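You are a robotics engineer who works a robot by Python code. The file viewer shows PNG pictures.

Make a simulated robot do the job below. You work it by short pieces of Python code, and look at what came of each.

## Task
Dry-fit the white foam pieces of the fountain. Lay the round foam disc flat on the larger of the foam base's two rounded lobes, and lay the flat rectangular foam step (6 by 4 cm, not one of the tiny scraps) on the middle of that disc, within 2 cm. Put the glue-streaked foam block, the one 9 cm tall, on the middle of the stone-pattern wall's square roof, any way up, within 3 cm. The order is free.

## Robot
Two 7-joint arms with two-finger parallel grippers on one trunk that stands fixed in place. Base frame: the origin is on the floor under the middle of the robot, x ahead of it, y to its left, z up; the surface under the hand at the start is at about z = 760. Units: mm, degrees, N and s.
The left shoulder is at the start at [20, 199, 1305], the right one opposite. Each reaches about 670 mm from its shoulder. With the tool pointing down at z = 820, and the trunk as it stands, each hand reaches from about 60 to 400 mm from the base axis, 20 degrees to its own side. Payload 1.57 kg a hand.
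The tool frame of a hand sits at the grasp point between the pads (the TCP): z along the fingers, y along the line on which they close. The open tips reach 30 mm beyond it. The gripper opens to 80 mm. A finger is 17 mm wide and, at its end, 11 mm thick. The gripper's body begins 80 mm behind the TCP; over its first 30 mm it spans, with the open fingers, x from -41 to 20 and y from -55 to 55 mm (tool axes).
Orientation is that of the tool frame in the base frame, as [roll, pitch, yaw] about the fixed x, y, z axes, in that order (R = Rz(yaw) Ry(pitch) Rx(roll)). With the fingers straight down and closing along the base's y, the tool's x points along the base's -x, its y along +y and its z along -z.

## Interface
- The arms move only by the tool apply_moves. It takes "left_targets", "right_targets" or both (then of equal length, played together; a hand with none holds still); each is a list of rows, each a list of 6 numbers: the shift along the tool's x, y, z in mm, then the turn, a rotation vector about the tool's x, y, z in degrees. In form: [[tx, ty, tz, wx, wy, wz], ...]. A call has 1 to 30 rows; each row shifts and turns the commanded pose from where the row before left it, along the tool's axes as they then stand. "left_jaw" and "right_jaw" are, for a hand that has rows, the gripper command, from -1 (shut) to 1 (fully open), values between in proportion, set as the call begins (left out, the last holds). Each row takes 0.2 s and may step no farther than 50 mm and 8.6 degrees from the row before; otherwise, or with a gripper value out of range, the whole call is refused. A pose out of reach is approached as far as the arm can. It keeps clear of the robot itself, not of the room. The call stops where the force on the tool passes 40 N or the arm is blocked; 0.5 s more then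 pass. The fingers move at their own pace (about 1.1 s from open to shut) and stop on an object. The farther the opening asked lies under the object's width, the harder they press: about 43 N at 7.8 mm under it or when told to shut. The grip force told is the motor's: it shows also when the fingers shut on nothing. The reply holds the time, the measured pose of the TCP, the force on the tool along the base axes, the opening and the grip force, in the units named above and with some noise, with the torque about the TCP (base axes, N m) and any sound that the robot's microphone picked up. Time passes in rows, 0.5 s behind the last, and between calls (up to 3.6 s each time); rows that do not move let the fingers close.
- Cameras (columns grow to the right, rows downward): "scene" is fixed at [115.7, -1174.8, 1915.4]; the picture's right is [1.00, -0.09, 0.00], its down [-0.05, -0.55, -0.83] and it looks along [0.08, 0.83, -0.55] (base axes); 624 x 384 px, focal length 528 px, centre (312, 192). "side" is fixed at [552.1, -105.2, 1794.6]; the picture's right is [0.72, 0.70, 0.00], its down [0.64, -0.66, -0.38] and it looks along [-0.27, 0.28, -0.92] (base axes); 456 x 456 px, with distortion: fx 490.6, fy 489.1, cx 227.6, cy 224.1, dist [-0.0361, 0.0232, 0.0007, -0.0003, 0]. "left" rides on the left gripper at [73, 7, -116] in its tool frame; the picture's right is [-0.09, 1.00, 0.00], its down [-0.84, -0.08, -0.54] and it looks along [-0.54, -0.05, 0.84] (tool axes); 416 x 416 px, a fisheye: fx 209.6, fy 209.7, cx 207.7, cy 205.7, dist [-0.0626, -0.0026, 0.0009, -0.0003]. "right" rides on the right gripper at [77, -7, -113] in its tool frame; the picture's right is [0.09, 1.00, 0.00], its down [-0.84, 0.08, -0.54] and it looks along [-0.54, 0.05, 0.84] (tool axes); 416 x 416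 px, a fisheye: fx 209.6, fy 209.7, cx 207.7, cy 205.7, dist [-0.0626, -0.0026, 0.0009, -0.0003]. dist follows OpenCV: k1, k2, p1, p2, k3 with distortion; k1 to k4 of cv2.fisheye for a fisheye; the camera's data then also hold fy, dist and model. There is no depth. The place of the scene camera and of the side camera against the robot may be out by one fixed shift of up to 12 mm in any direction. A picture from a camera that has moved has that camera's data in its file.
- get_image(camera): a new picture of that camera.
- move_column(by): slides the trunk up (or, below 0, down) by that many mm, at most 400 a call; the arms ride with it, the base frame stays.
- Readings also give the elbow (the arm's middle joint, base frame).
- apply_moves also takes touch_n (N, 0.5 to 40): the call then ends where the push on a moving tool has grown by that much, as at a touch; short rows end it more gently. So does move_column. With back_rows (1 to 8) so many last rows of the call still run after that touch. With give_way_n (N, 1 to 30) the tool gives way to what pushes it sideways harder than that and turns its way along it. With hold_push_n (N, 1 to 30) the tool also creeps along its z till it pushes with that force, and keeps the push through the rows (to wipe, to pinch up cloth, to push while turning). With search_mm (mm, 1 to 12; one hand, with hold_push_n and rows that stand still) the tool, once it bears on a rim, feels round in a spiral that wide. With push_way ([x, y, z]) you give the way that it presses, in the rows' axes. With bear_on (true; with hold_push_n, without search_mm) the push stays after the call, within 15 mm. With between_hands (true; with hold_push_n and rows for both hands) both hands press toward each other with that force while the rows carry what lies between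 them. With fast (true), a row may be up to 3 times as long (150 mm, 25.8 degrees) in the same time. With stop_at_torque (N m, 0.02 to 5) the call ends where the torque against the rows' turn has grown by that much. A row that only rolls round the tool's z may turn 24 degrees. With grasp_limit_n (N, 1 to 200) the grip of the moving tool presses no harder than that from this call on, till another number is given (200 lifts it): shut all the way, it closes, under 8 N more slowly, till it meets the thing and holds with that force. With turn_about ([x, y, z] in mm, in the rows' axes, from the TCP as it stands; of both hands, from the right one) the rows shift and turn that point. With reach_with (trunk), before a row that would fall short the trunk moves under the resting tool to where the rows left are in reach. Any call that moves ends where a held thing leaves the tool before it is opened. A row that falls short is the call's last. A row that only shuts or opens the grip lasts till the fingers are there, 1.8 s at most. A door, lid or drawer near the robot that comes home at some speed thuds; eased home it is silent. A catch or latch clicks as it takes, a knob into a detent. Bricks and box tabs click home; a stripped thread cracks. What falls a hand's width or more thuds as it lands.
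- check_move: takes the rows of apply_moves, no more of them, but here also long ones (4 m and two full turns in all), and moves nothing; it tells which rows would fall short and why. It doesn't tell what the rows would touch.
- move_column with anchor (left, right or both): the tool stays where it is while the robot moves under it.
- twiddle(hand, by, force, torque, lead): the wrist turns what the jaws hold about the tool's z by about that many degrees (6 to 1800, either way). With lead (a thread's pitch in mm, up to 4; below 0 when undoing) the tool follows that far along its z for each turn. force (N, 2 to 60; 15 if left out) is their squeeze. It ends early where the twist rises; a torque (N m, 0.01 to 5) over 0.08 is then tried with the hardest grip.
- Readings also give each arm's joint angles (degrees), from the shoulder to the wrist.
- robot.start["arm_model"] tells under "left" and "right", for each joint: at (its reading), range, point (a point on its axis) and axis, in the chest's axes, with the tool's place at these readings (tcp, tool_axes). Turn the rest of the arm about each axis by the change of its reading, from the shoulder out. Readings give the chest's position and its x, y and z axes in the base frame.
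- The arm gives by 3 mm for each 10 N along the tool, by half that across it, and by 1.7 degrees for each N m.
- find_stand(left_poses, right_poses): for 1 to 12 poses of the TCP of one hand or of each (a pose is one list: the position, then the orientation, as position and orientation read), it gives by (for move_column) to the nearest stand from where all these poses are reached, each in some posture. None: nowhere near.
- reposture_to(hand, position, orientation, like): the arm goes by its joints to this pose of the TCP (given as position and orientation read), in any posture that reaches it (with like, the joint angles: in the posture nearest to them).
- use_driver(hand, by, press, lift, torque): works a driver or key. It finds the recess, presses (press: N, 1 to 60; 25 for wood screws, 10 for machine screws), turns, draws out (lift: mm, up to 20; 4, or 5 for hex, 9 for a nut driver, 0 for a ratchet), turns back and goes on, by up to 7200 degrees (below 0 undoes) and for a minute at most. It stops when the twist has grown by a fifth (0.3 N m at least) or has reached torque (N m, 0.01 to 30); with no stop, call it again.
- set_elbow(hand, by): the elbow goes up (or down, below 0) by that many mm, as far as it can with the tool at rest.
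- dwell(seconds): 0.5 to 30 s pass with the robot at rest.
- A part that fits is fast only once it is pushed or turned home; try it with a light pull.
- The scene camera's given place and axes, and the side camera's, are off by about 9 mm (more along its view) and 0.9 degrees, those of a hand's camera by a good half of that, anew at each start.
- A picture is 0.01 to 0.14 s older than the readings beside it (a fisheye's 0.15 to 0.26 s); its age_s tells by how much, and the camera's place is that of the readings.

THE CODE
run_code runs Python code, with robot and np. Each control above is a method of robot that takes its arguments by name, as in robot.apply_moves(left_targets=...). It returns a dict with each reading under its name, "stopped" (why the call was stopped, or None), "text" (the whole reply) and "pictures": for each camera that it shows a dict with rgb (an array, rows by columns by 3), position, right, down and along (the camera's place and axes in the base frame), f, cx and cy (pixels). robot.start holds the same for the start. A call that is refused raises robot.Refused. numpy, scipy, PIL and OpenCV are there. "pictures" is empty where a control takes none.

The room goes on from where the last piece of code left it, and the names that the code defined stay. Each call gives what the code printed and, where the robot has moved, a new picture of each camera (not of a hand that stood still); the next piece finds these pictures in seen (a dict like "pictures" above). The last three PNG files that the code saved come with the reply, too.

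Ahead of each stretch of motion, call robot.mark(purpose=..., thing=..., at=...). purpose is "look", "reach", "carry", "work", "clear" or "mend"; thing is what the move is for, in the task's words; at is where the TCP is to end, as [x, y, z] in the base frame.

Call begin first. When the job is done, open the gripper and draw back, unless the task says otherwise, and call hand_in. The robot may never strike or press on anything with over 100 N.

Request:
begin()

```text
The code runs in /workdir/runs/start0.
clock: 0.0
left_position: [353.9, 354.0, 1169.0]
left_orientation: [-180.0, 0.0, -179.9]
left_wrist_force: [0.3, -0.4, -0.7]
left_moment: [0.02, -0.02, -0.03]
left_width: 79.8
left_gripper_force: 0.2
left_joint angles: [76.5, 60.8, -52.1, 85.2, 80.4, -115.2, 20.0]
left_elbow: [154.3, 396.6, 1287.3]
right_position: [295.4, -6.7, 1201.2]
right_orientation: [180.0, 0.0, -179.9]
right_wrist_force: [-0.8, 0.6, 0.1]
right_moment: [-0.02, -0.01, 0.01]
right_width: 79.8
right_gripper_force: 0.1
right_joint angles: [90.4, 7.0, -64.8, 94.0, 92.2, -115.2, 87.5]
right_elbow: [259.1, -205.7, 1315.8]
trunk travel left (down, up): [-680.0, 560.0]
chest position: [-0.0, 0.0, 1304.6]
chest axes: [[1.0, 0.0, 0.0], [0.0, 1.0, 0.0], [0.0, 0.0, 1.0]]
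at 0 s; pictures: scene, right, left, side
```

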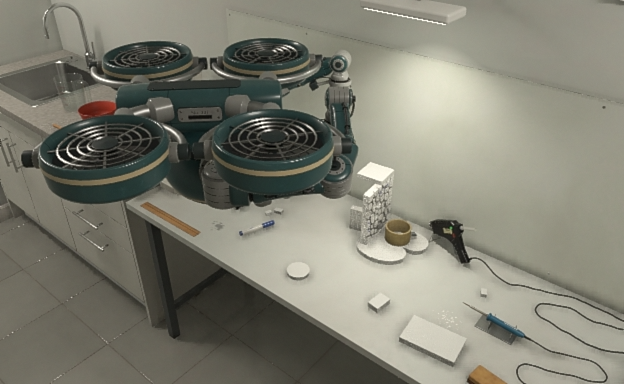

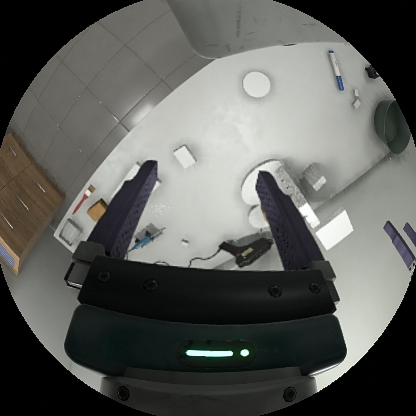

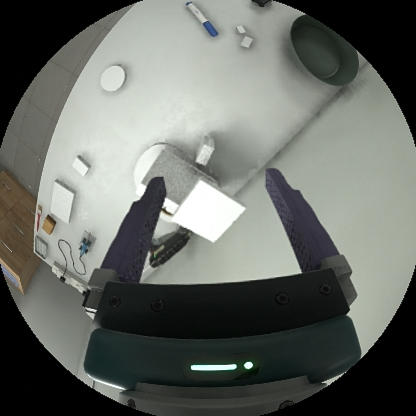

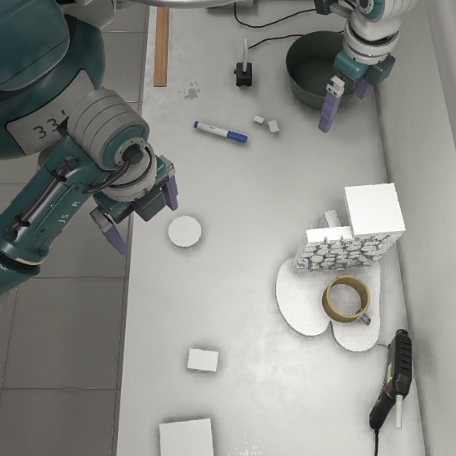

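```python
from PIL import Image
import cv2, json
P=robot.start['pictures']
for k,v in P.items():
    print(k,{a:b for a,b in v.items() if a!='rgb'})
print({k:v for k,v in robot.start.items() if k not in('pictures','text')})
def crop(pic,box,s,name):
    im=Image.fromarray(pic['rgb'] if isinstance(pic,dict) else pic).crop(box)
    im=im.resize((im.width*s,im.height*s),Image.BICUBIC); im.save(name)
crop(P['scene'],(270,140,500,340),5,'a.png')
crop(P['side'],(250,160,430,370),5,'b.png')
crop(P['left'],(100,100,280,280),5,'c.png')
```

```text
scene {'position': array([  115.7, -1174.8,  1915.4]), 'right': array([ 0.9956, -0.094 ,  0.    ]), 'down': array([-0.052 , -0.5507, -0.8331]), 'along': array([ 0.0783,  0.8294, -0.5531]), 'f': 527.5, 'cx': 312.0, 'cy': 192.0, 'age_s': 0.118}
right {'position': array([ 219.1,  -16.1, 1315.9]), 'right': array([-9.090e-02,  9.959e-01,  2.000e-04]), 'down': array([0.837 , 0.0763, 0.542 ]), 'along': array([ 0.5396,  0.0495, -0.8405]), 'f': 209.6, 'cx': 207.7, 'cy': 205.7, 'fy': 209.7, 'dist': array([-0.0626, -0.0026,  0.0009, -0.0003]), 'model': 'fisheye', 'age_s': 0.234}
left {'position': array([ 279.2,  360.1, 1286.2]), 'right': array([0.0925, 0.9958, 0.0016]), 'down': array([ 0.8378, -0.0787,  0.5403]), 'along': array([ 0.5381, -0.0487, -0.8415]), 'f': 209.6, 'cx': 207.7, 'cy': 205.7, 'fy': 209.7, 'dist': array([-0.0626, -0.0026,  0.0009, -0.0003]), 'model': 'fisheye', 'age_s': 0.194}
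side {'position': array([ 552.1, -105.2, 1794.6]), 'right': array([0.7183, 0.6957, 0.    ]), 'down': array([ 0.6426, -0.6635, -0.3831]), 'along': array([-0.2666,  0.2752, -0.9237]), 'f': 490.6, 'cx': 227.6, 'cy': 224.1, 'fy': 489.1, 'dist': array([-0.0361,  0.0232,  0.0007, -0.0003,  0.    ]), 'model': 'radial', 'age_s': 0.117}
{'stopped': None, 'clock': 0.0, 'left_position': [353.9, 354.0, 1169.0], 'left_orientation': [-180.0, 0.0, -179.9], 'left_wrist_force': [0.3, -0.4, -0.7], 'left_moment': [0.02, -0.02, -0.03], 'left_width': 79.8, 'left_gripper_force': 0.2, 'left_joint angles': [76.5, 60.8, -52.1, 85.2, 80.4, -115.2, 20.0], 'left_elbow': [154.3, 396.6, 1287.3], 'right_position': [295.4, -6.7, 1201.2], 'right_orientation': [180.0, 0.0, -179.9], 'right_wrist_force': [-0.8, 0.6, 0.1], 'right_moment': [-0.02, -0.01, 0.01], 'right_width': 79.8, 'right_gripper_force': 0.1, 'right_joint angles': [90.4, 7.0, -64.8, 94.0, 92.2, -115.2, 87.5], 'right_elbow': [259.1, -205.7, 1315.8], 'trunk travel left (down, up)': [-680.0, 560.0], 'chest position': [-0.0, 0.0, 1304.6], 'chest axes': [[1.0, 0.0, 0.0], [0.0, 1.0, 0.0], [0.0, 0.0, 1.0]], 'arm_model': {'left': {'at': [76.46, 60.81, -52.06, 85.16, 80.42, -115.17, 20.0], 'range': [[-66.0, 170.0], [-23.0, 147.0], [-147.0, 147.0], [2.0, 144.0], [-164.0, 164.0], [-115.0, 115.0], [-172.0, 172.0]], 'point': [[20.0, 137.8, 0.0], [20.0, 198.9, 0.0], [54.0, 261.6, -8.2], [154.7, 397.7, -15.9], [225.4, 399.5, 10.2], [353.1, 353.0, 74.1], [353.1, 353.0, 19.1]], 'axis': [[0.0, -1.0, 0.0], [0.2342, 0.0, 0.9722], [-0.4741, -0.873, 0.1142], [0.3371, -0.2998, -0.8924], [-0.8505, 0.3095, -0.4253], [-0.342, -0.9397, 0.0], [0.0, 0.0, 1.0]], 'slides': [False, False, False, False, False, False, False], 'tcp': [353.1, 353.0, -135.9], 'tool_axes': [[-1.0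, -0.0001, 0.0], [-0.0001, 1.0, 0.0], [0.0, 0.0, -1.0]]}, 'right': {'at': [90.38, 7.0, -64.81, 93.98, 92.24, -115.16, 87.51], 'range': [[-66.0, 170.0], [-23.0, 147.0], [-147.0, 147.0], [2.0, 144.0], [-164.0, 164.0], [-115.0, 115.0], [-172.0, 172.0]], 'point': [[20.0, -137.8, 0.0], [20.0, -198.9, 0.0], [91.2, -207.7, 0.5], [260.2, -204.6, 12.8], [289.1, -142.2, 43.7], [294.8, -6.4, 107.5], [294.9, -6.5, 52.5]], 'axis': [[0.0, -1.0, 0.0], [0.0067, 0.0, -1.0], [0.9925, -0.1219, 0.0066], [-0.0579, -0.4225, 0.9045], [0.0383, 0.9044, 0.4249], [0.9991, -0.0427, 0.0008], [0.0008, -0.0004, -1.0]], 'slides': [False, False, False, False, False, False, False], 'tcp': [295.0, -6.5, -102.5], 'tool_axes': [[-1.0, -0.0007, -0.0008], [-0.0007, 1.0, -0.0004], [0.0008, -0.0004, -1.0]]}}}
at 0 s; pictures: a.png, b.png, c.png
```

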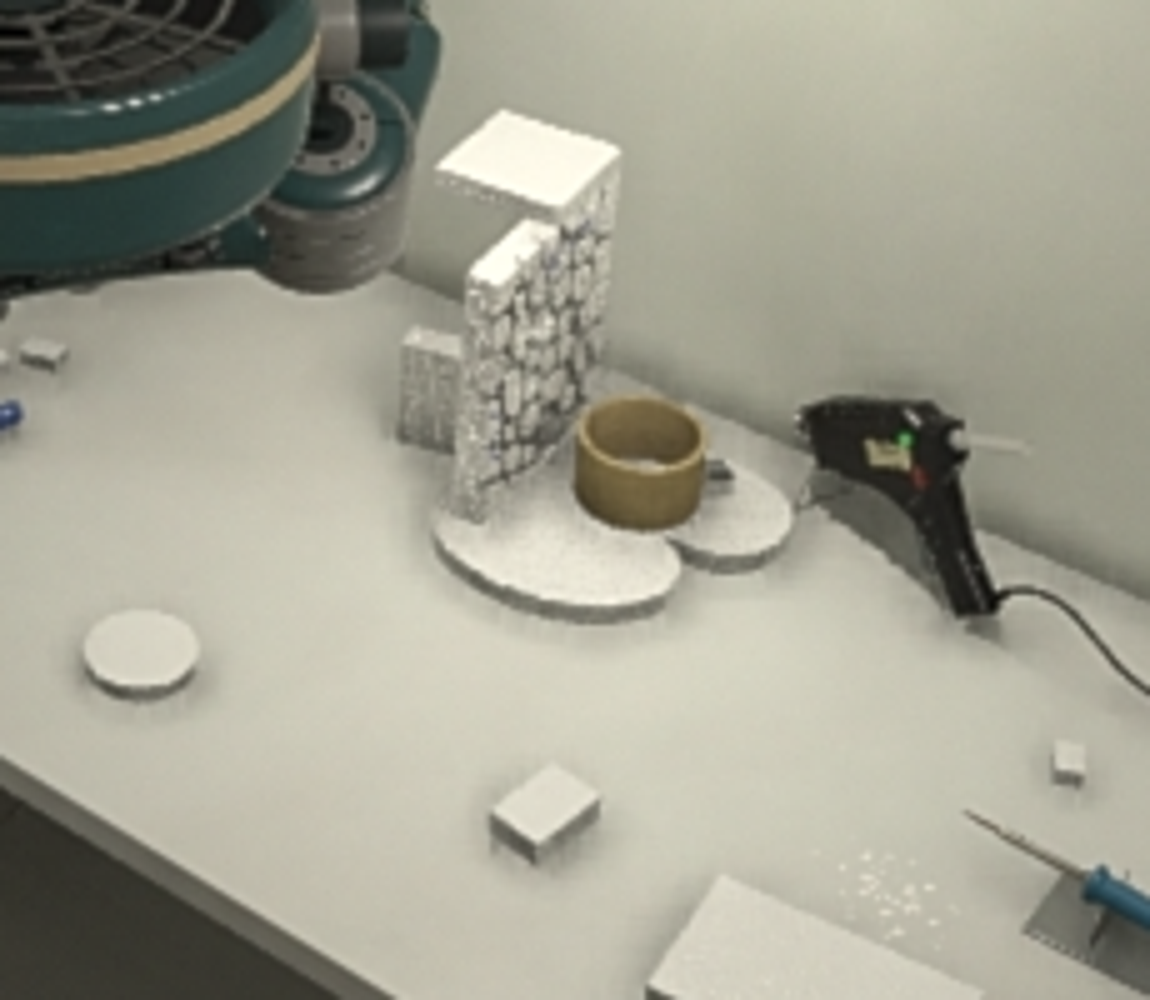

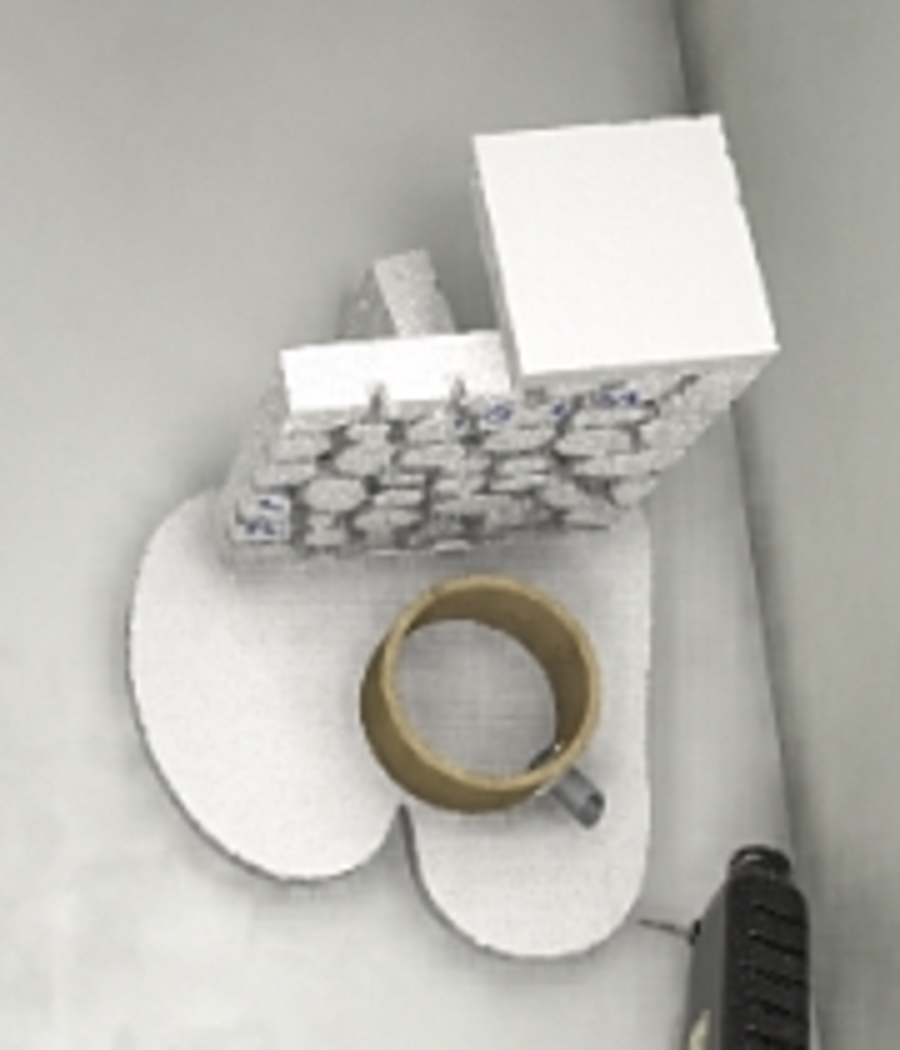

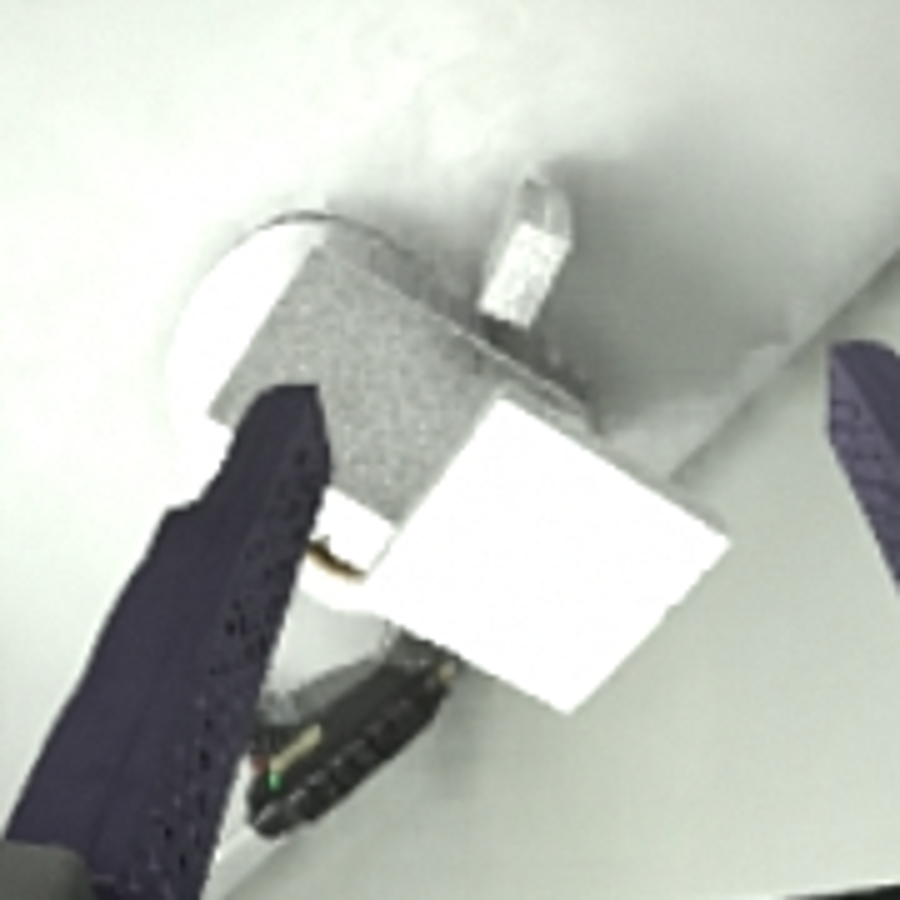

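```python
from scipy.spatial.transform import Rotation as Rot
from scipy.optimize import least_squares
def avg(cam,n=8):
    ps=[]
    for i in range(n):
        r=robot.get_image(camera=cam)
        ps.append(r['pictures'][cam])
    p=dict(ps[-1]); p['rgb']=np.clip(np.mean([q['rgb'].astype(float) for q in ps],0),0,255).astype(np.uint8)
    for k in ('position','right','down','along'): p[k]=np.mean([q[k] for q in ps],0)
    return p
def Rc(p): return np.array([p['right'],p['down'],p['along']]).T
def ray(p,u,v):
    K=np.array([[p['f'],0,p['cx']],[0,p.get('fy',p['f']),p['cy']],[0,0,1.]])
    pt=np.array([[[u,v]]],float)
    m=p.get('model')
    if m=='fisheye':
        x=(u-K[0,2])/K[0,0]; y=(v-K[1,2])/K[1,1]; td=np.hypot(x,y); k=p['dist']; t=td
        for i in range(30): t=td/(1+k[0]*t**2+k[1]*t**4+k[2]*t**6+k[3]*t**8)
        d=np.array([np.sin(t)*x/max(td,1e-9),np.sin(t)*y/max(td,1e-9),np.cos(t)])
    elif m=='radial':
        x,y=cv2.undistortPoints(pt,K,np.array(p['dist']))[0,0]; d=np.array([x,y,1])
    else: d=np.array([(u-K[0,2])/K[0,0],(v-K[1,2])/K[1,1],1])
    d=Rc(p)@d; return np.array(p['position'],float),d/np.linalg.norm(d)
def proj(p,X):
    X=np.atleast_2d(X); c=(X-p['position'])@Rc(p); m=p.get('model')
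    if m=='fisheye':
        r=np.hypot(c[:,0],c[:,1]); t=np.arctan2(r,c[:,2]); k=p['dist']
        td=t*(1+k[0]*t**2+k[1]*t**4+k[2]*t**6+k[3]*t**8); x=c[:,0]/r*td; y=c[:,1]/r*td
    else:
        x=c[:,0]/c[:,2]; y=c[:,1]/c[:,2]
        if m=='radial':
            k1,k2,p1,p2,k3=p['dist']; r2=x*x+y*y; s=1+k1*r2+k2*r2**2+k3*r2**3
            x,y=x*s+2*p1*x*y+p2*(r2+2*x*x), y*s+p1*(r2+2*y*y)+2*p2*x*y
    return np.c_[p['f']*x+p['cx'],p.get('fy',p['f'])*y+p['cy']]
def onz(p,u,v,z):
    o,d=ray(p,u,v); return o+d*(z-o[2])/d[2]
def tri(obs):
    A=np.zeros((3,3));b=np.zeros(3);rs=[]
    for p,u,v in obs:
        o,d=ray(p,u,v); M=np.eye(3)-np.outer(d,d); A+=M;b+=M@o;rs.append((o,M))
    X=np.linalg.solve(A,b); return X,[np.linalg.norm(M@(X-o)) for o,M in rs]
from PIL import ImageDraw
def view(pic,box,s,name,pts=None,lines=None,gain=None,step=10):
    a=pic['rgb']
    if gain is not None:
        a=np.clip((a.astype(float)-gain[0])/(gain[1]-gain[0])*255,0,255).astype(np.uint8)
    im=Image.fromarray(a).crop(box); im=im.resize((im.width*s,im.height*s),Image.BICUBIC)
    d=ImageDraw.Draw(im)
    f=lambda u,v:((u+0.5-box[0])*s,(v+0.5-box[1])*s)
    for u in range((box[0]//step+1)*step,box[2],step):
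        x,_=f(u,0); d.line([(x,0),(x,8)],fill=(255,0,0)); d.text((x+2,8),str(u),fill=(255,0,0))
    for v in range((box[1]//step+1)*step,box[3],step):
        _,y=f(0,v); d.line([(0,y),(8,y)],fill=(255,0,0)); d.text((10,y-4),str(v),fill=(255,0,0))
    if pts is not None:
        for u,v in proj(pic,np.array(pts,float)):
            x,y=f(u,v); d.ellipse([x-2,y-2,x+2,y+2],outline=(255,0,0))
    for L in (lines or []):
        q=[f(u,v) for u,v in proj(pic,np.array(L,float))]; d.line(q,fill=(255,0,0))
    im.save(name)
np.set_printoptions(precision=1,suppress=True)
A={c:avg(c) for c in ('scene','side','left','right')}
view(A['scene'],(335,150,435,270),9,'a.png')
view(A['side'],(265,170,415,360),6,'b.png')
view(A['right'],(160,50,370,270),5,'c.png')
print(robot.get_image(camera='side')['text'])
```

```text
taken
at 0 s; pictures: a.png, b.png, c.png
```

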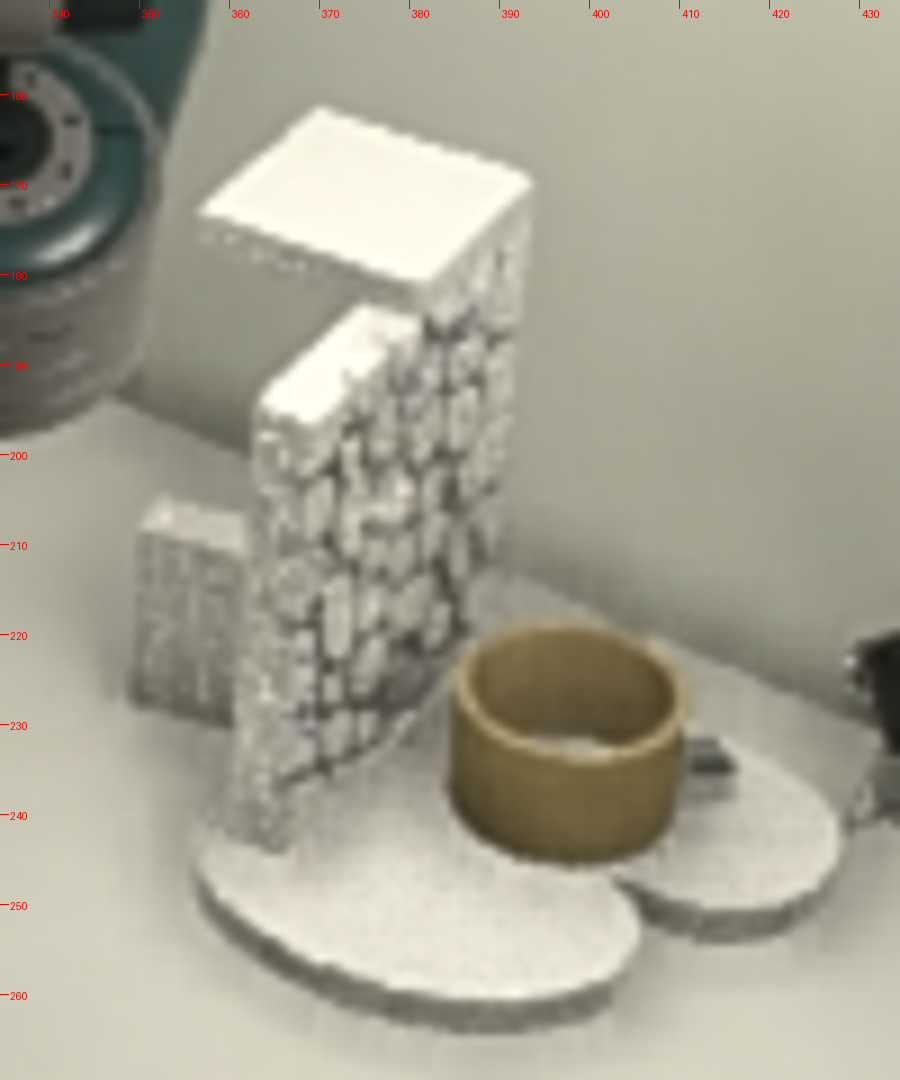

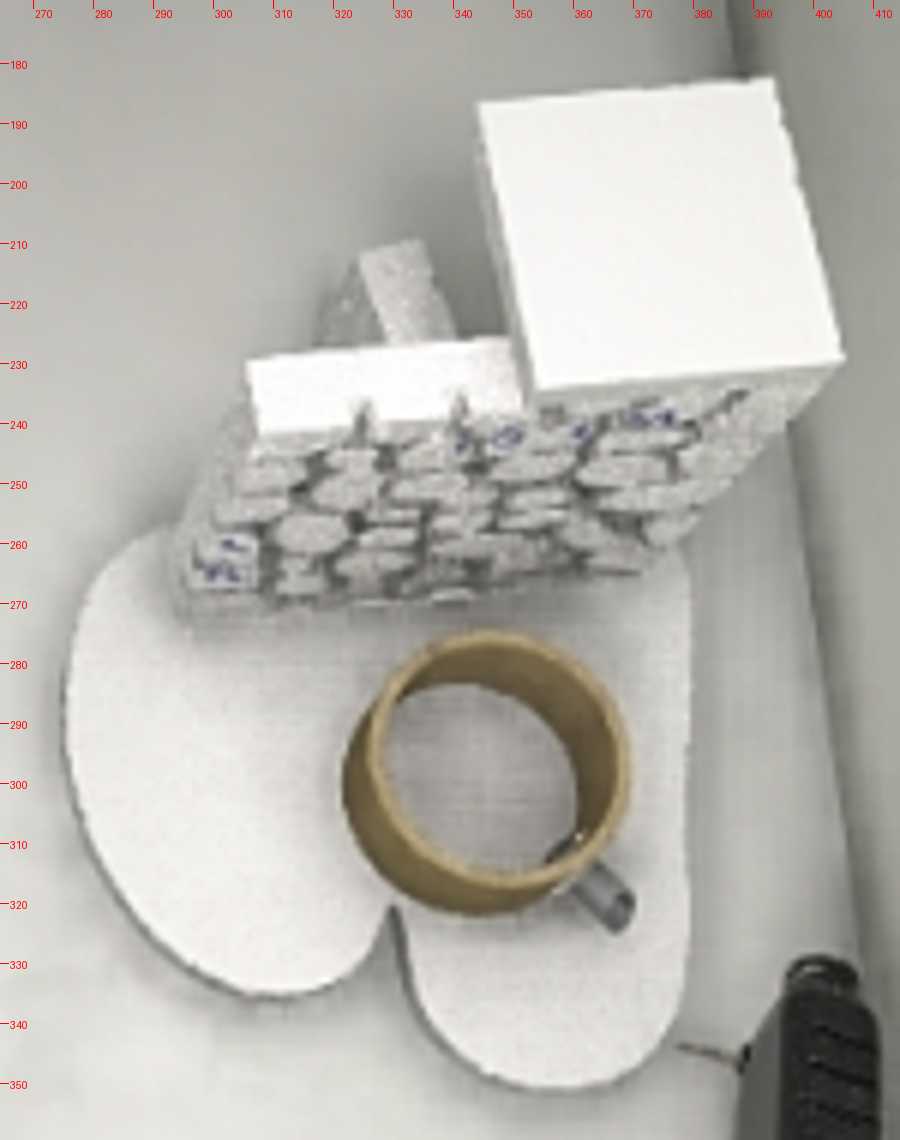

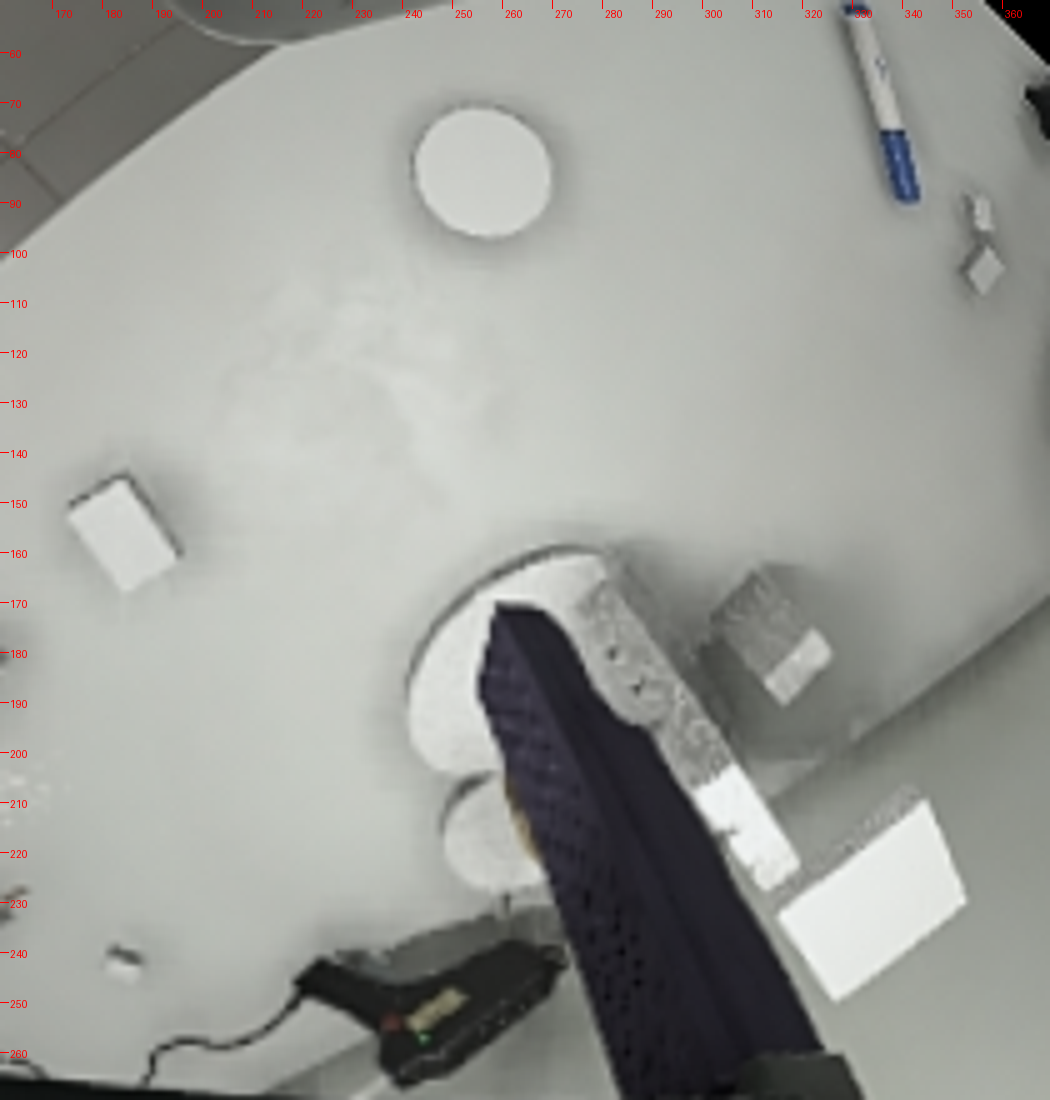

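```python
view(A['left'],(125,120,255,250),8,'a.png')
view(A['left'],(40,0,270,230),5,'b.png')
view(A['side'],(150,100,300,456),4,'c.png')
```

```text
at 0 s; pictures: a.png, b.png, c.png
```

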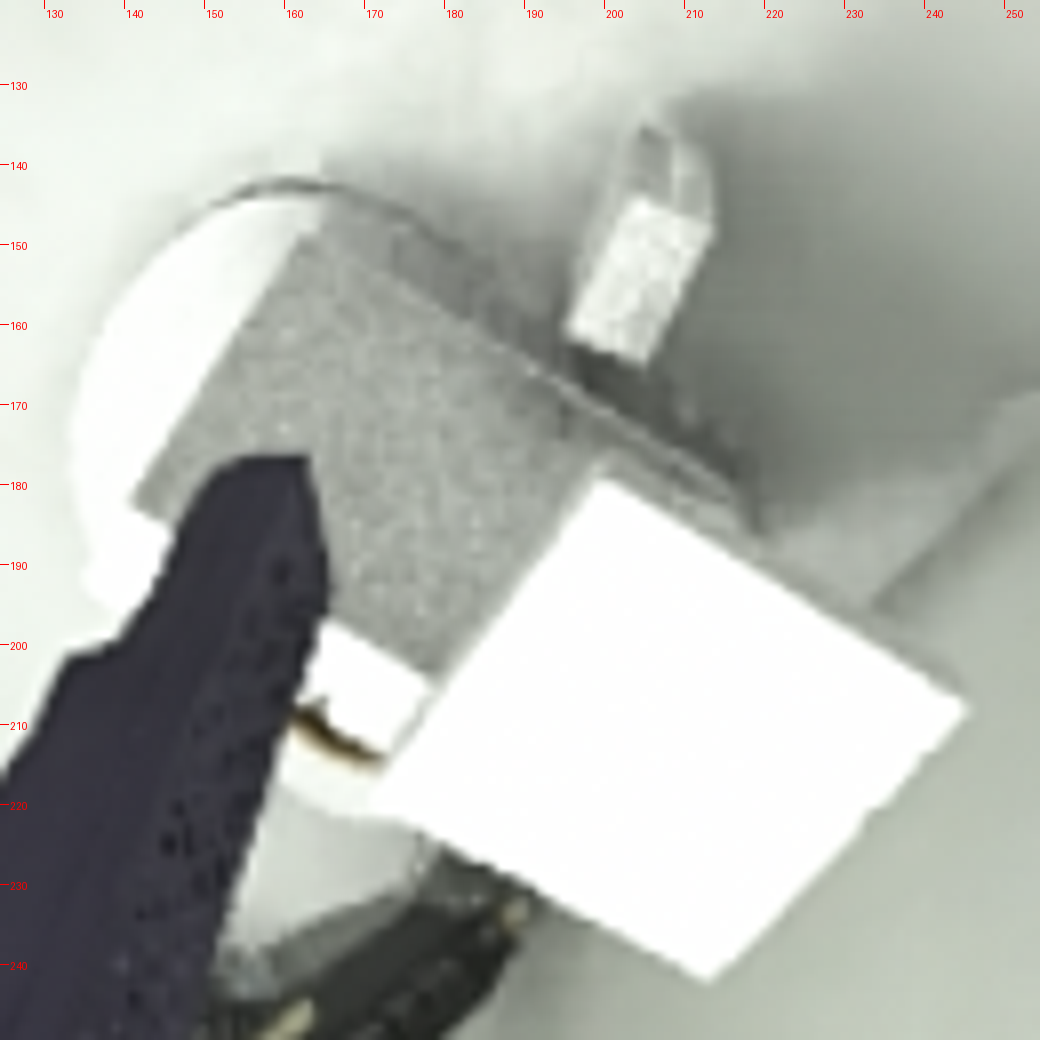

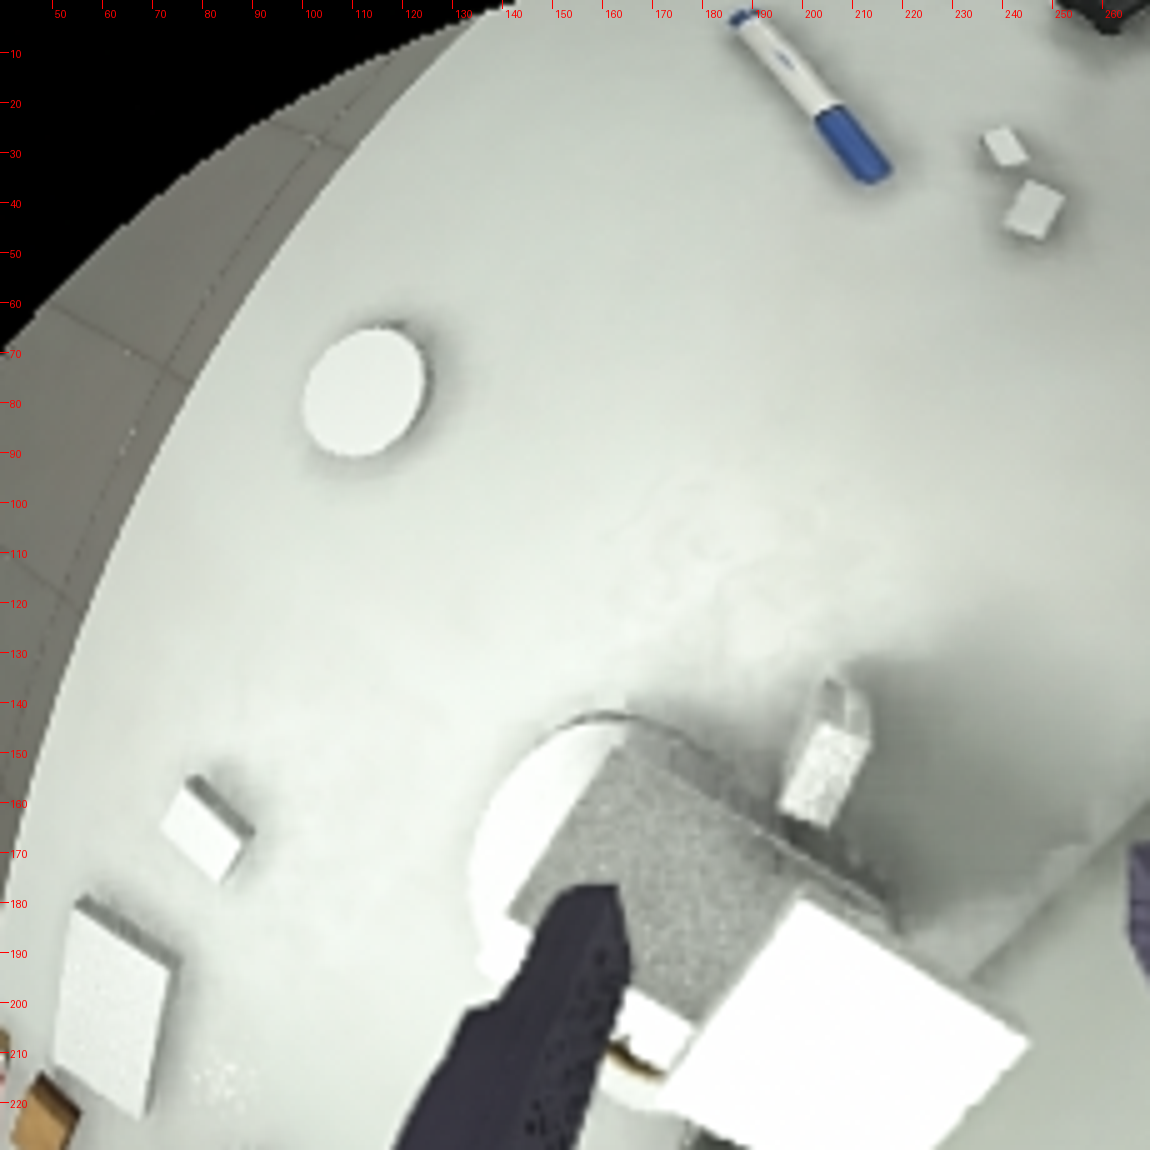

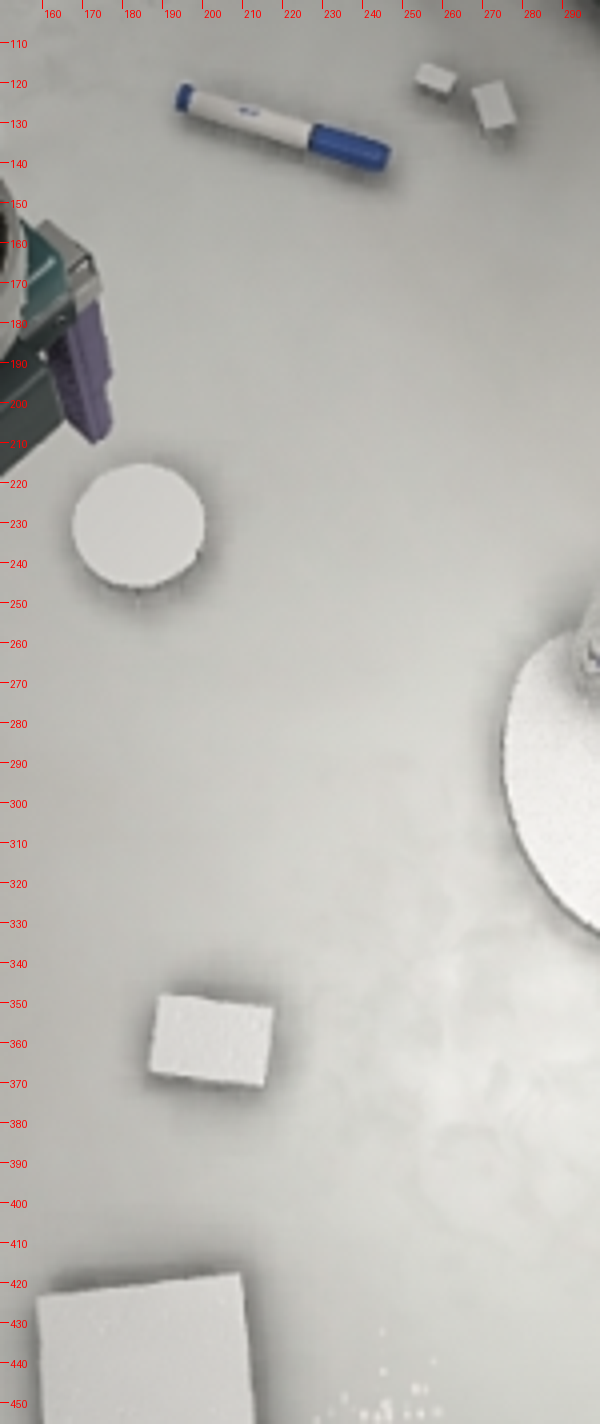

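```python
view(A['scene'],(230,195,500,370),4,'a.png')
view(A['right'],(285,150,365,260),10,'b.png',gain=(60,240))
view(A['scene'],(0,0,624,384),2,'c.png',step=50)
```

```text
at 0 s; pictures: a.png, b.png, c.png
```

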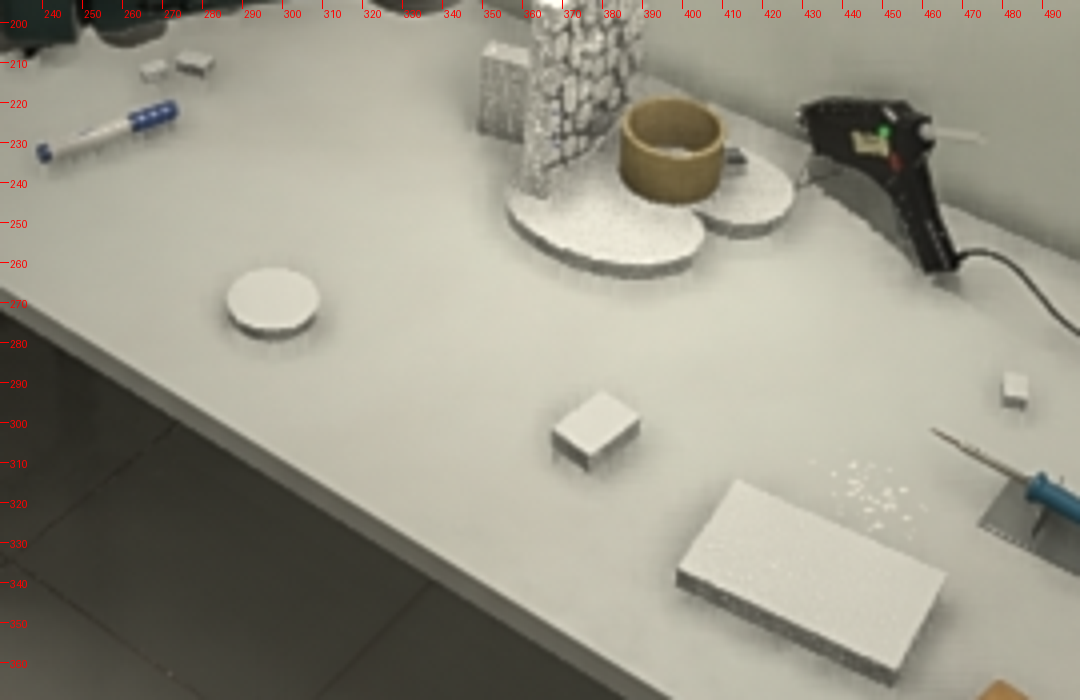

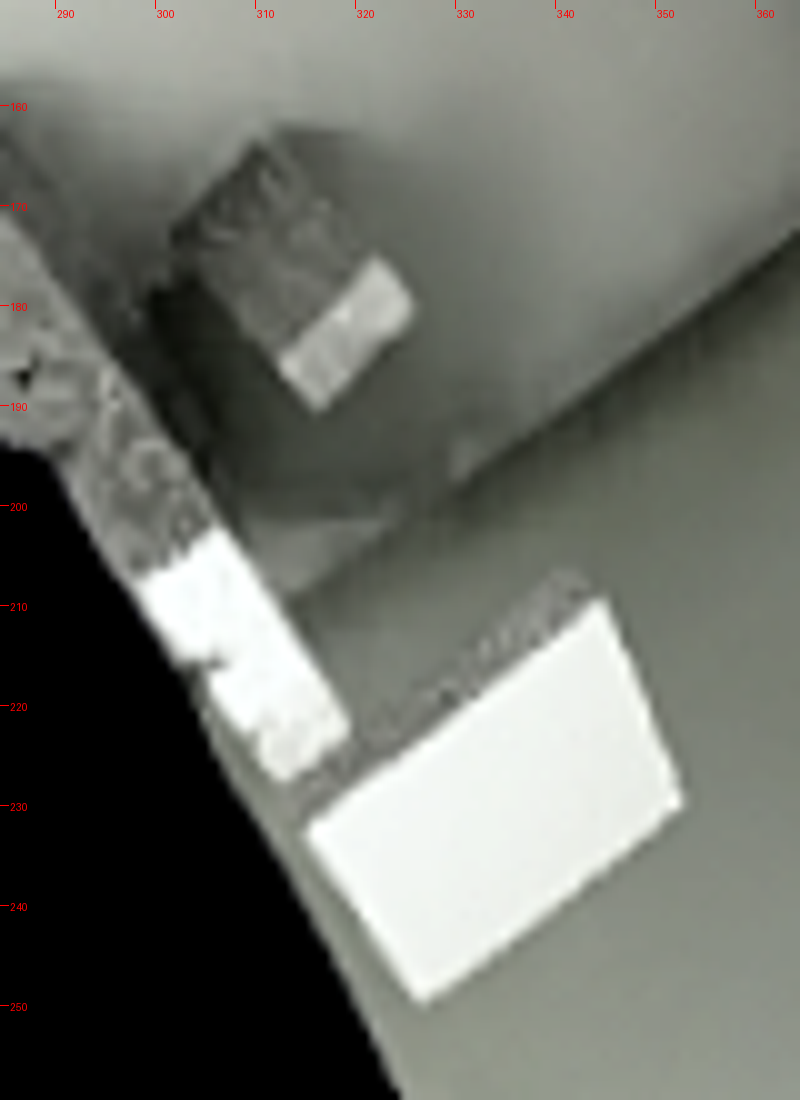

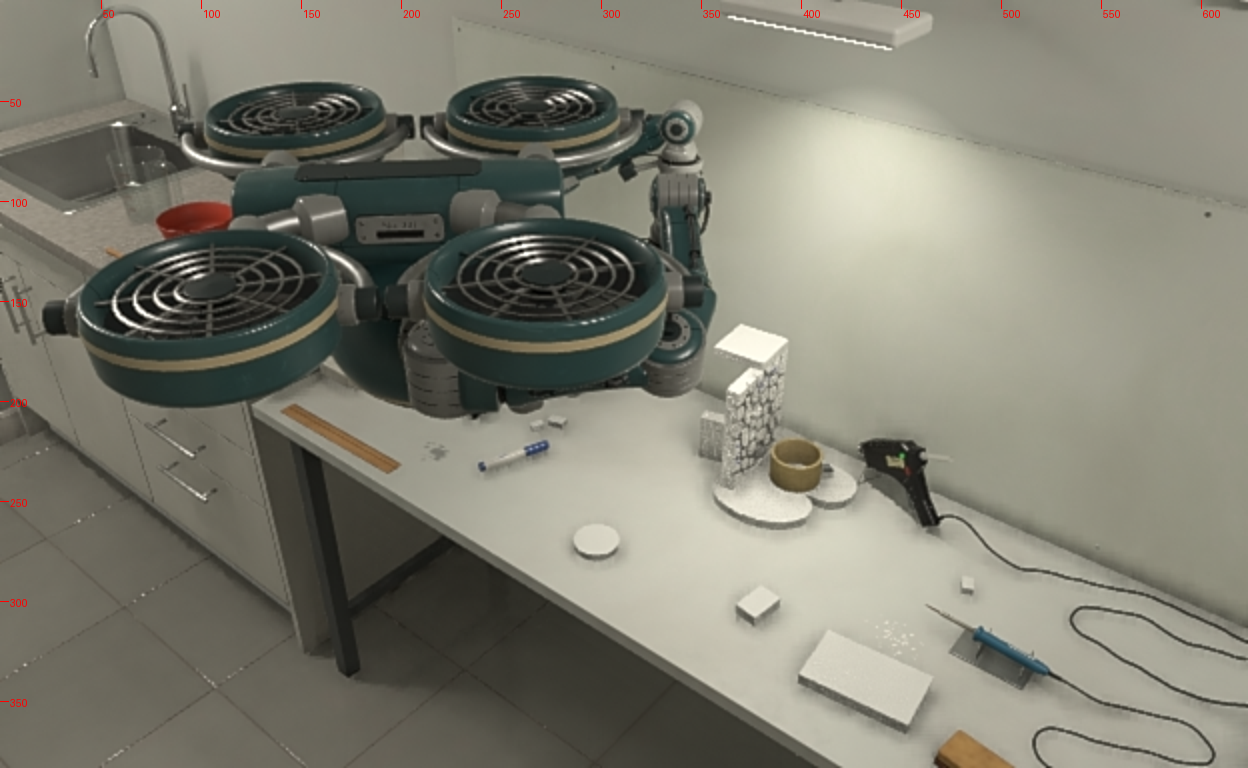

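```python
OBS={
'R1':dict(side=(344.3,186.5),scene=(356.5,173.1),left=(199.75,179),right=(344.7,209.2)),
'R2':dict(side=(393.3,182.5),scene=(370.1,161.4),left=(245.75,208.1),right=(353,229.7)),
'R3':dict(side=(405.3,229),scene=(393.9,169.6),left=(213,242.5),right=(326.6,249.9)),
'R4':dict(side=(354,234.7),scene=(381.6,181.1),right=(314.9,232.3)),
'D':dict(side=(184.1,230.75),scene=(297.75,269),left=(112.3,77.9),right=(256.3,83.9)),
'S1':dict(side=(189.5,348.25),scene=(367.75,302),right=(184.3,145.3),left=(76.9,156.1)),
'S2':dict(side=(218,351.5),scene=(380.5,292.5),right=(195.3,161.1),left=(87.9,168.1)),
'S3':dict(side=(215.5,371),scene=(389.5,298.5),right=(184.7,168.1),left=(83.5,176.3)),
'S4':dict(side=(186.75,367.25),scene=(376.5,308.5),right=(173.1,151.7),left=(71.9,164.7)),
'B1':dict(left=(203.4,144),right=(322.3,175.2),side=(324.2,211.5),scene=(349.9,208.1)),
'B2':dict(left=(213.9,148),right=(326.1,180.3),side=(334.3,209.3),scene=(352.5,204.7)),
'B3':dict(left=(205,165.25),right=(316.4,190.7)),
'B4':dict(left=(195,161.25),right=(312.4,185.9)),
'sc':dict(side=(273,125.75),left=(246.5,41.3),right=(356.5,103.5),scene=(278.25,209.5)),
'mk':dict(side=(227.25,133.5),left=(205.3,22.1),right=(338.1,75.7),scene=(262.25,225.5)),
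'sc2':dict(right=(184.3,242.7),scene=(483.25,290)),
'L1':dict(side=(158.75,423.75),scene=(399,336.25),left=(54.7,181.1)),
'L2':dict(side=(209.5,417.75),scene=(413.75,314.5),left=(73.7,193.9)),
'W1':dict(side=(305.7,229.7),scene=(363,194.3),right=(306.3,202),left=(140.6,182.6)),
'W2':dict(side=(307.7,242.2),scene=(369.5,196.5),right=(297.8,207.8)),
'N':dict(side=(329.8,320.3),scene=(402.3,246.7)),
}
def adj(p,x):
    q=dict(p); R=Rot.from_rotvec(np.radians(x[3:6])).as_matrix()
    q['position']=p['position']+x[:3]
    for k in ('right','down','along'): q[k]=R@p[k]
    return q
cams=['scene','side','left','right']; names=list(OBS)
X0=np.array([tri([(A[c],*uv) for c,uv in OBS[n].items()])[0] for n in names])
def res(x):
    r=[];C={c:adj(A[c],x[6*i:6*i+6]) for i,c in enumerate(cams)}
    X=x[24:].reshape(-1,3)
    for n,Xi in zip(names,X):
        for c,uv in OBS[n].items(): r+=list((proj(C[c],Xi)[0]-uv)/0.45)
    for i,c in enumerate(cams):
        sp,sr=(8,0.55) if i<2 else (3,0.33)
        r+=list(x[6*i:6*i+3]/sp)+list(x[6*i+3:6*i+6]/sr)
    return np.array(r)
s=least_squares(res,np.r_[np.zeros(24),X0.ravel()],loss='soft_l1')
print(s.x[:24].reshape(4,6).round(2).tolist(), np.std(s.fun))
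C={c:adj(A[c],s.x[6*i:6*i+6]) for i,c in enumerate(cams)}
PT=dict(zip(names,s.x[24:].reshape(-1,3)))
for n,x0 in zip(names,X0): print(n,PT[n],x0,[ (c,np.round(proj(C[c],PT[n])[0]-uv,1).tolist()) for c,uv in OBS[n].items()])
for g in 'RSB':
    q=[PT[g+str(i)] for i in (1,2,3,4)]
    print(g,np.mean(q,0),[(round(np.linalg.norm(q[(i+1)%4]-q[i]),1),round(np.degrees(np.arctan2(*(q[(i+1)%4]-q[i])[[1,0]])),1)) for i in range(4)])
```

```text
[[-2.26, -6.43, -0.51, 0.43, 0.29, -0.47], [-4.87, -3.36, -4.2, -0.06, -0.08, 0.3], [-0.37, -1.36, -2.14, -0.59, 0.4, -0.18], [1.39, 3.9, 3.72, 0.2, -0.54, 0.5]] 0.5268314031594349
R1 [415.6 330.8 988. ] [418.2 336.8 977. ] [('side', [-0.4, 0.0]), ('scene', [0.1, -0.3]), ('left', [0.2, 0.2]), ('right', [-0.2, -0.2])]
R2 [475.7 401.9 988.1] [479.7 409.6 977.3] [('side', [0.2, -0.2]), ('scene', [-0.1, 0.0]), ('left', [-0.2, -0.1]), ('right', [-0.2, -0.0])]
R3 [547.  340.6 989.4] [551.  345.5 979.8] [('side', [-0.1, 0.1]), ('scene', [0.1, -0.8]), ('left', [0.1, -0.3]), ('right', [-0.1, 0.2])]
R4 [488.5 270.  987.4] [490.9 277.8 973.5] [('side', [0.1, -0.2]), ('scene', [-0.1, 0.0]), ('right', [-0.4, 0.0])]
D [193.6 114.  767.1] [192.2 116.5 755.3] [('side', [0.1, -0.1]), ('scene', [0.1, 0.3]), ('left', [-0.3, 0.0]), ('right', [0.3, -0.1])]
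S1 [389.9 -57.8 769.4] [390.6 -57.4 760.9] [('side', [0.3, 0.1]), ('scene', [-0.2, 0.0]), ('right', [0.0, -0.3]), ('left', [-0.2, 0.2])]
S2 [435.6 -23.3 771.4] [436.5 -23.2 763.1] [('side', [-0.5, 0.3]), ('scene', [-0.4, -0.2]), ('right', [0.2, 0.3]), ('left', [0.4, -0.0])]
S3 [458.9 -52.7 771.4] [459.7 -52.4 763.4] [('side', [-0.1, -0.2]), ('scene', [0.3, 0.1]), ('right', [-0.1, 0.1]), ('left', [0.0, -0.0])]
S4 [412.1 -88.  770. ] [412.5 -87.8 762.2] [('side', [-0.1, -0.3]), ('scene', [0.4, 0.1]), ('right', [-0.0, 0.1]), ('left', [0.0, -0.1])]
B1 [398.9 334.4 841.6] [401.2 341.5 826.7] [('left', [0.3, -0.1]), ('right', [0.0, 0.1]), ('side', [-0.5, 0.2]), ('scene', [0.2, -0.2])]
B2 [411.2 355.4 839.9] [414.1 363.  825.2] [('left', [-0.1, 0.2]), ('right', [0.1, -0.4]), ('side', [0.1, -0.0]), ('scene', [0.1, 0.0])]
B3 [449.8 332.1 841.5] [459.8 337.6 816.9] [('left', [-0.0, 0.1]), ('right', [0.0, -0.1])]
B4 [436.7 311.  843.1] [445.5 315.3 819.4] [('left', [0.0, -0.1]), ('right', [-0.0, 0.2])]
sc [147.1 460.6 765.9] [142.9 475.7 742.3] [('side', [-0.1, -0.0]), ('left', [0.1, 0.0]), ('right', [0.0, -0.0]), ('scene', [0.1, 0.0])]
mk [ 83.  366.4 765.8] [ 78.2 376.1 746.8] [('side', [0.4, -0.1]), ('left', [-0.2, 0.2]), ('right', [-0.0, -0.2]), ('scene', [-0.3, -0.0])]
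sc2 [754.9 -42.9 765.7] [744.  -51.5 767.9] [('right', [0.1, 0.5]), ('scene', [-0.2, 0.2])]
L1 [ 451.3 -199.6  771.6] [ 455.1 -195.7  764.4] [('side', [0.2, 0.1]), ('scene', [-0.0, -0.0]), ('left', [-0.4, -0.3])]
L2 [ 513.4 -123.6  771.7] [ 517.  -119.8  765.5] [('side', [0.0, 0.2]), ('scene', [-0.2, -0.1]), ('left', [0.0, -0.1])]
W1 [419.  224.7 969.5] [420.8 227.7 960.8] [('side', [0.2, 0.1]), ('scene', [0.1, 0.1]), ('right', [0.2, -0.1]), ('left', [-0.2, -0.0])]
W2 [436.9 208.8 969.1] [438.  214.6 956.3] [('side', [-0.1, -0.0]), ('scene', [-0.1, 0.4]), ('right', [0.2, 0.2])]
N [557.4 186.1 770.5] [560.2 197.8 753.5] [('side', [-0.0, -0.0]), ('scene', [0.1, 0.0])]
R [481.7 335.8 988.2] [(np.float64(93.1), np.float64(49.8)), (np.float64(94.0), np.float64(-40.7)), (np.float64(91.8), np.float64(-129.7)), (np.float64(94.9), np.float64(140.2))]
S [424.1 -55.5 770.5] [(np.float64(57.3), np.float64(37.1)), (np.float64(37.5), np.float64(-51.6)), (np.float64(58.6), np.float64(-143.0)), (np.float64(37.4), np.float64(126.4))]
B [424.2 333.2 841.5] [(np.float64(24.5), np.float64(59.6)), (np.float64(45.0), np.float64(-31.2)), (np.float64(24.9), np.float64(-121.7)), (np.float64(44.5), np.float64(148.3))]
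at 0 s; pictures: none, as the robot has not moved
```

```python
def ortho(p,xr,yr,z,s,name,pts=None,lines=None,gain=None,step=20):
    xs=np.arange(xr[0],xr[1],1/s); ys=np.arange(yr[1],yr[0],-1/s)
    XX,YY=np.meshgrid(xs,ys); uv=proj(p,np.c_[XX.ravel(),YY.ravel(),np.full(XX.size,z)]).astype(np.float32)
    a=cv2.remap(p['rgb'],uv[:,0].reshape(XX.shape),uv[:,1].reshape(XX.shape),cv2.INTER_CUBIC)
    if gain is not None: a=np.clip((a.astype(float)-gain[0])/(gain[1]-gain[0])*255,0,255).astype(np.uint8)
    im=Image.fromarray(a); d=ImageDraw.Draw(im); f=lambda x,y:((x-xr[0])*s,(yr[1]-y)*s)
    for x in range((xr[0]//step+1)*step,xr[1],step):
        d.text((f(x,0)[0]+2,2),str(x),fill=(255,0,0))
        for y in range((yr[0]//step+1)*step,yr[1],step):
            u,v=f(x,y); d.line([(u-2,v),(u+2,v)],fill=(0,120,255)); d.line([(u,v-2),(u,v+2)],fill=(0,120,255))
    for y in range((yr[0]//step+1)*step,yr[1],step): d.text((2,f(0,y)[1]-4),str(y),fill=(255,0,0))
    for q in (pts if pts is not None else []):
        u,v=f(q[0],q[1]); d.ellipse([u-3,v-3,u+3,v+3],outline=(255,0,0))
    for L in (lines or []): d.line([f(q[0],q[1]) for q in L],fill=(255,0,0))
    if name: im.save(name)
    return im
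def circ(c,r,z=None): 
    t=np.linspace(0,2*np.pi,73); return np.c_[c[0]+r*np.cos(t),c[1]+r*np.sin(t),np.full(73,c[2] if z is None else z)]
loop=lambda g:[PT[g+str(i)] for i in (1,2,3,4,1)]
ortho(C['side'],(320,700),(60,440),770,2.7,'a.png',lines=[loop('R'),loop('B'),[PT['W1'],PT['W2'],PT['R4']]])
ortho(C['scene'],(320,700),(60,440),770,2.7,'b.png',lines=[loop('R'),loop('B'),[PT['W1'],PT['W2'],PT['R4']]])
W=Image.new('RGB',(1000,1000))
for i,c in enumerate(cams):
    W.paste(ortho(C[c],(144,244),(64,164),767,5,None,lines=[circ(PT['D'],35)]),((i%2)*500,(i//2)*500))
W.save('c.png')
print('ring',tri([(C['side'],347.5,295.7),(C['scene'],397.5,226.3)]))
print('bowl',onz(C['side'],325,68,830))
print('lamp',[ray(C['scene'],u,v) for u,v in [(447,22)]])
print('backwall',onz(C['side'],386,170,752),onz(C['side'],407,325,752))
```

```text
ring (array([549.3, 235.5, 821. ]), [np.float64(1.1917079750593051), np.float64(1.1917079750592723)])
bowl [150.  639.4 830. ]
lamp [(array([  113.4, -1181.2,  1914.9]), array([ 0.3,  0.9, -0.3]))]
backwall [421.3 566.3 752. ] [681.9 298.4 752. ]
at 0 s; pictures: a.png, b.png, c.png
```

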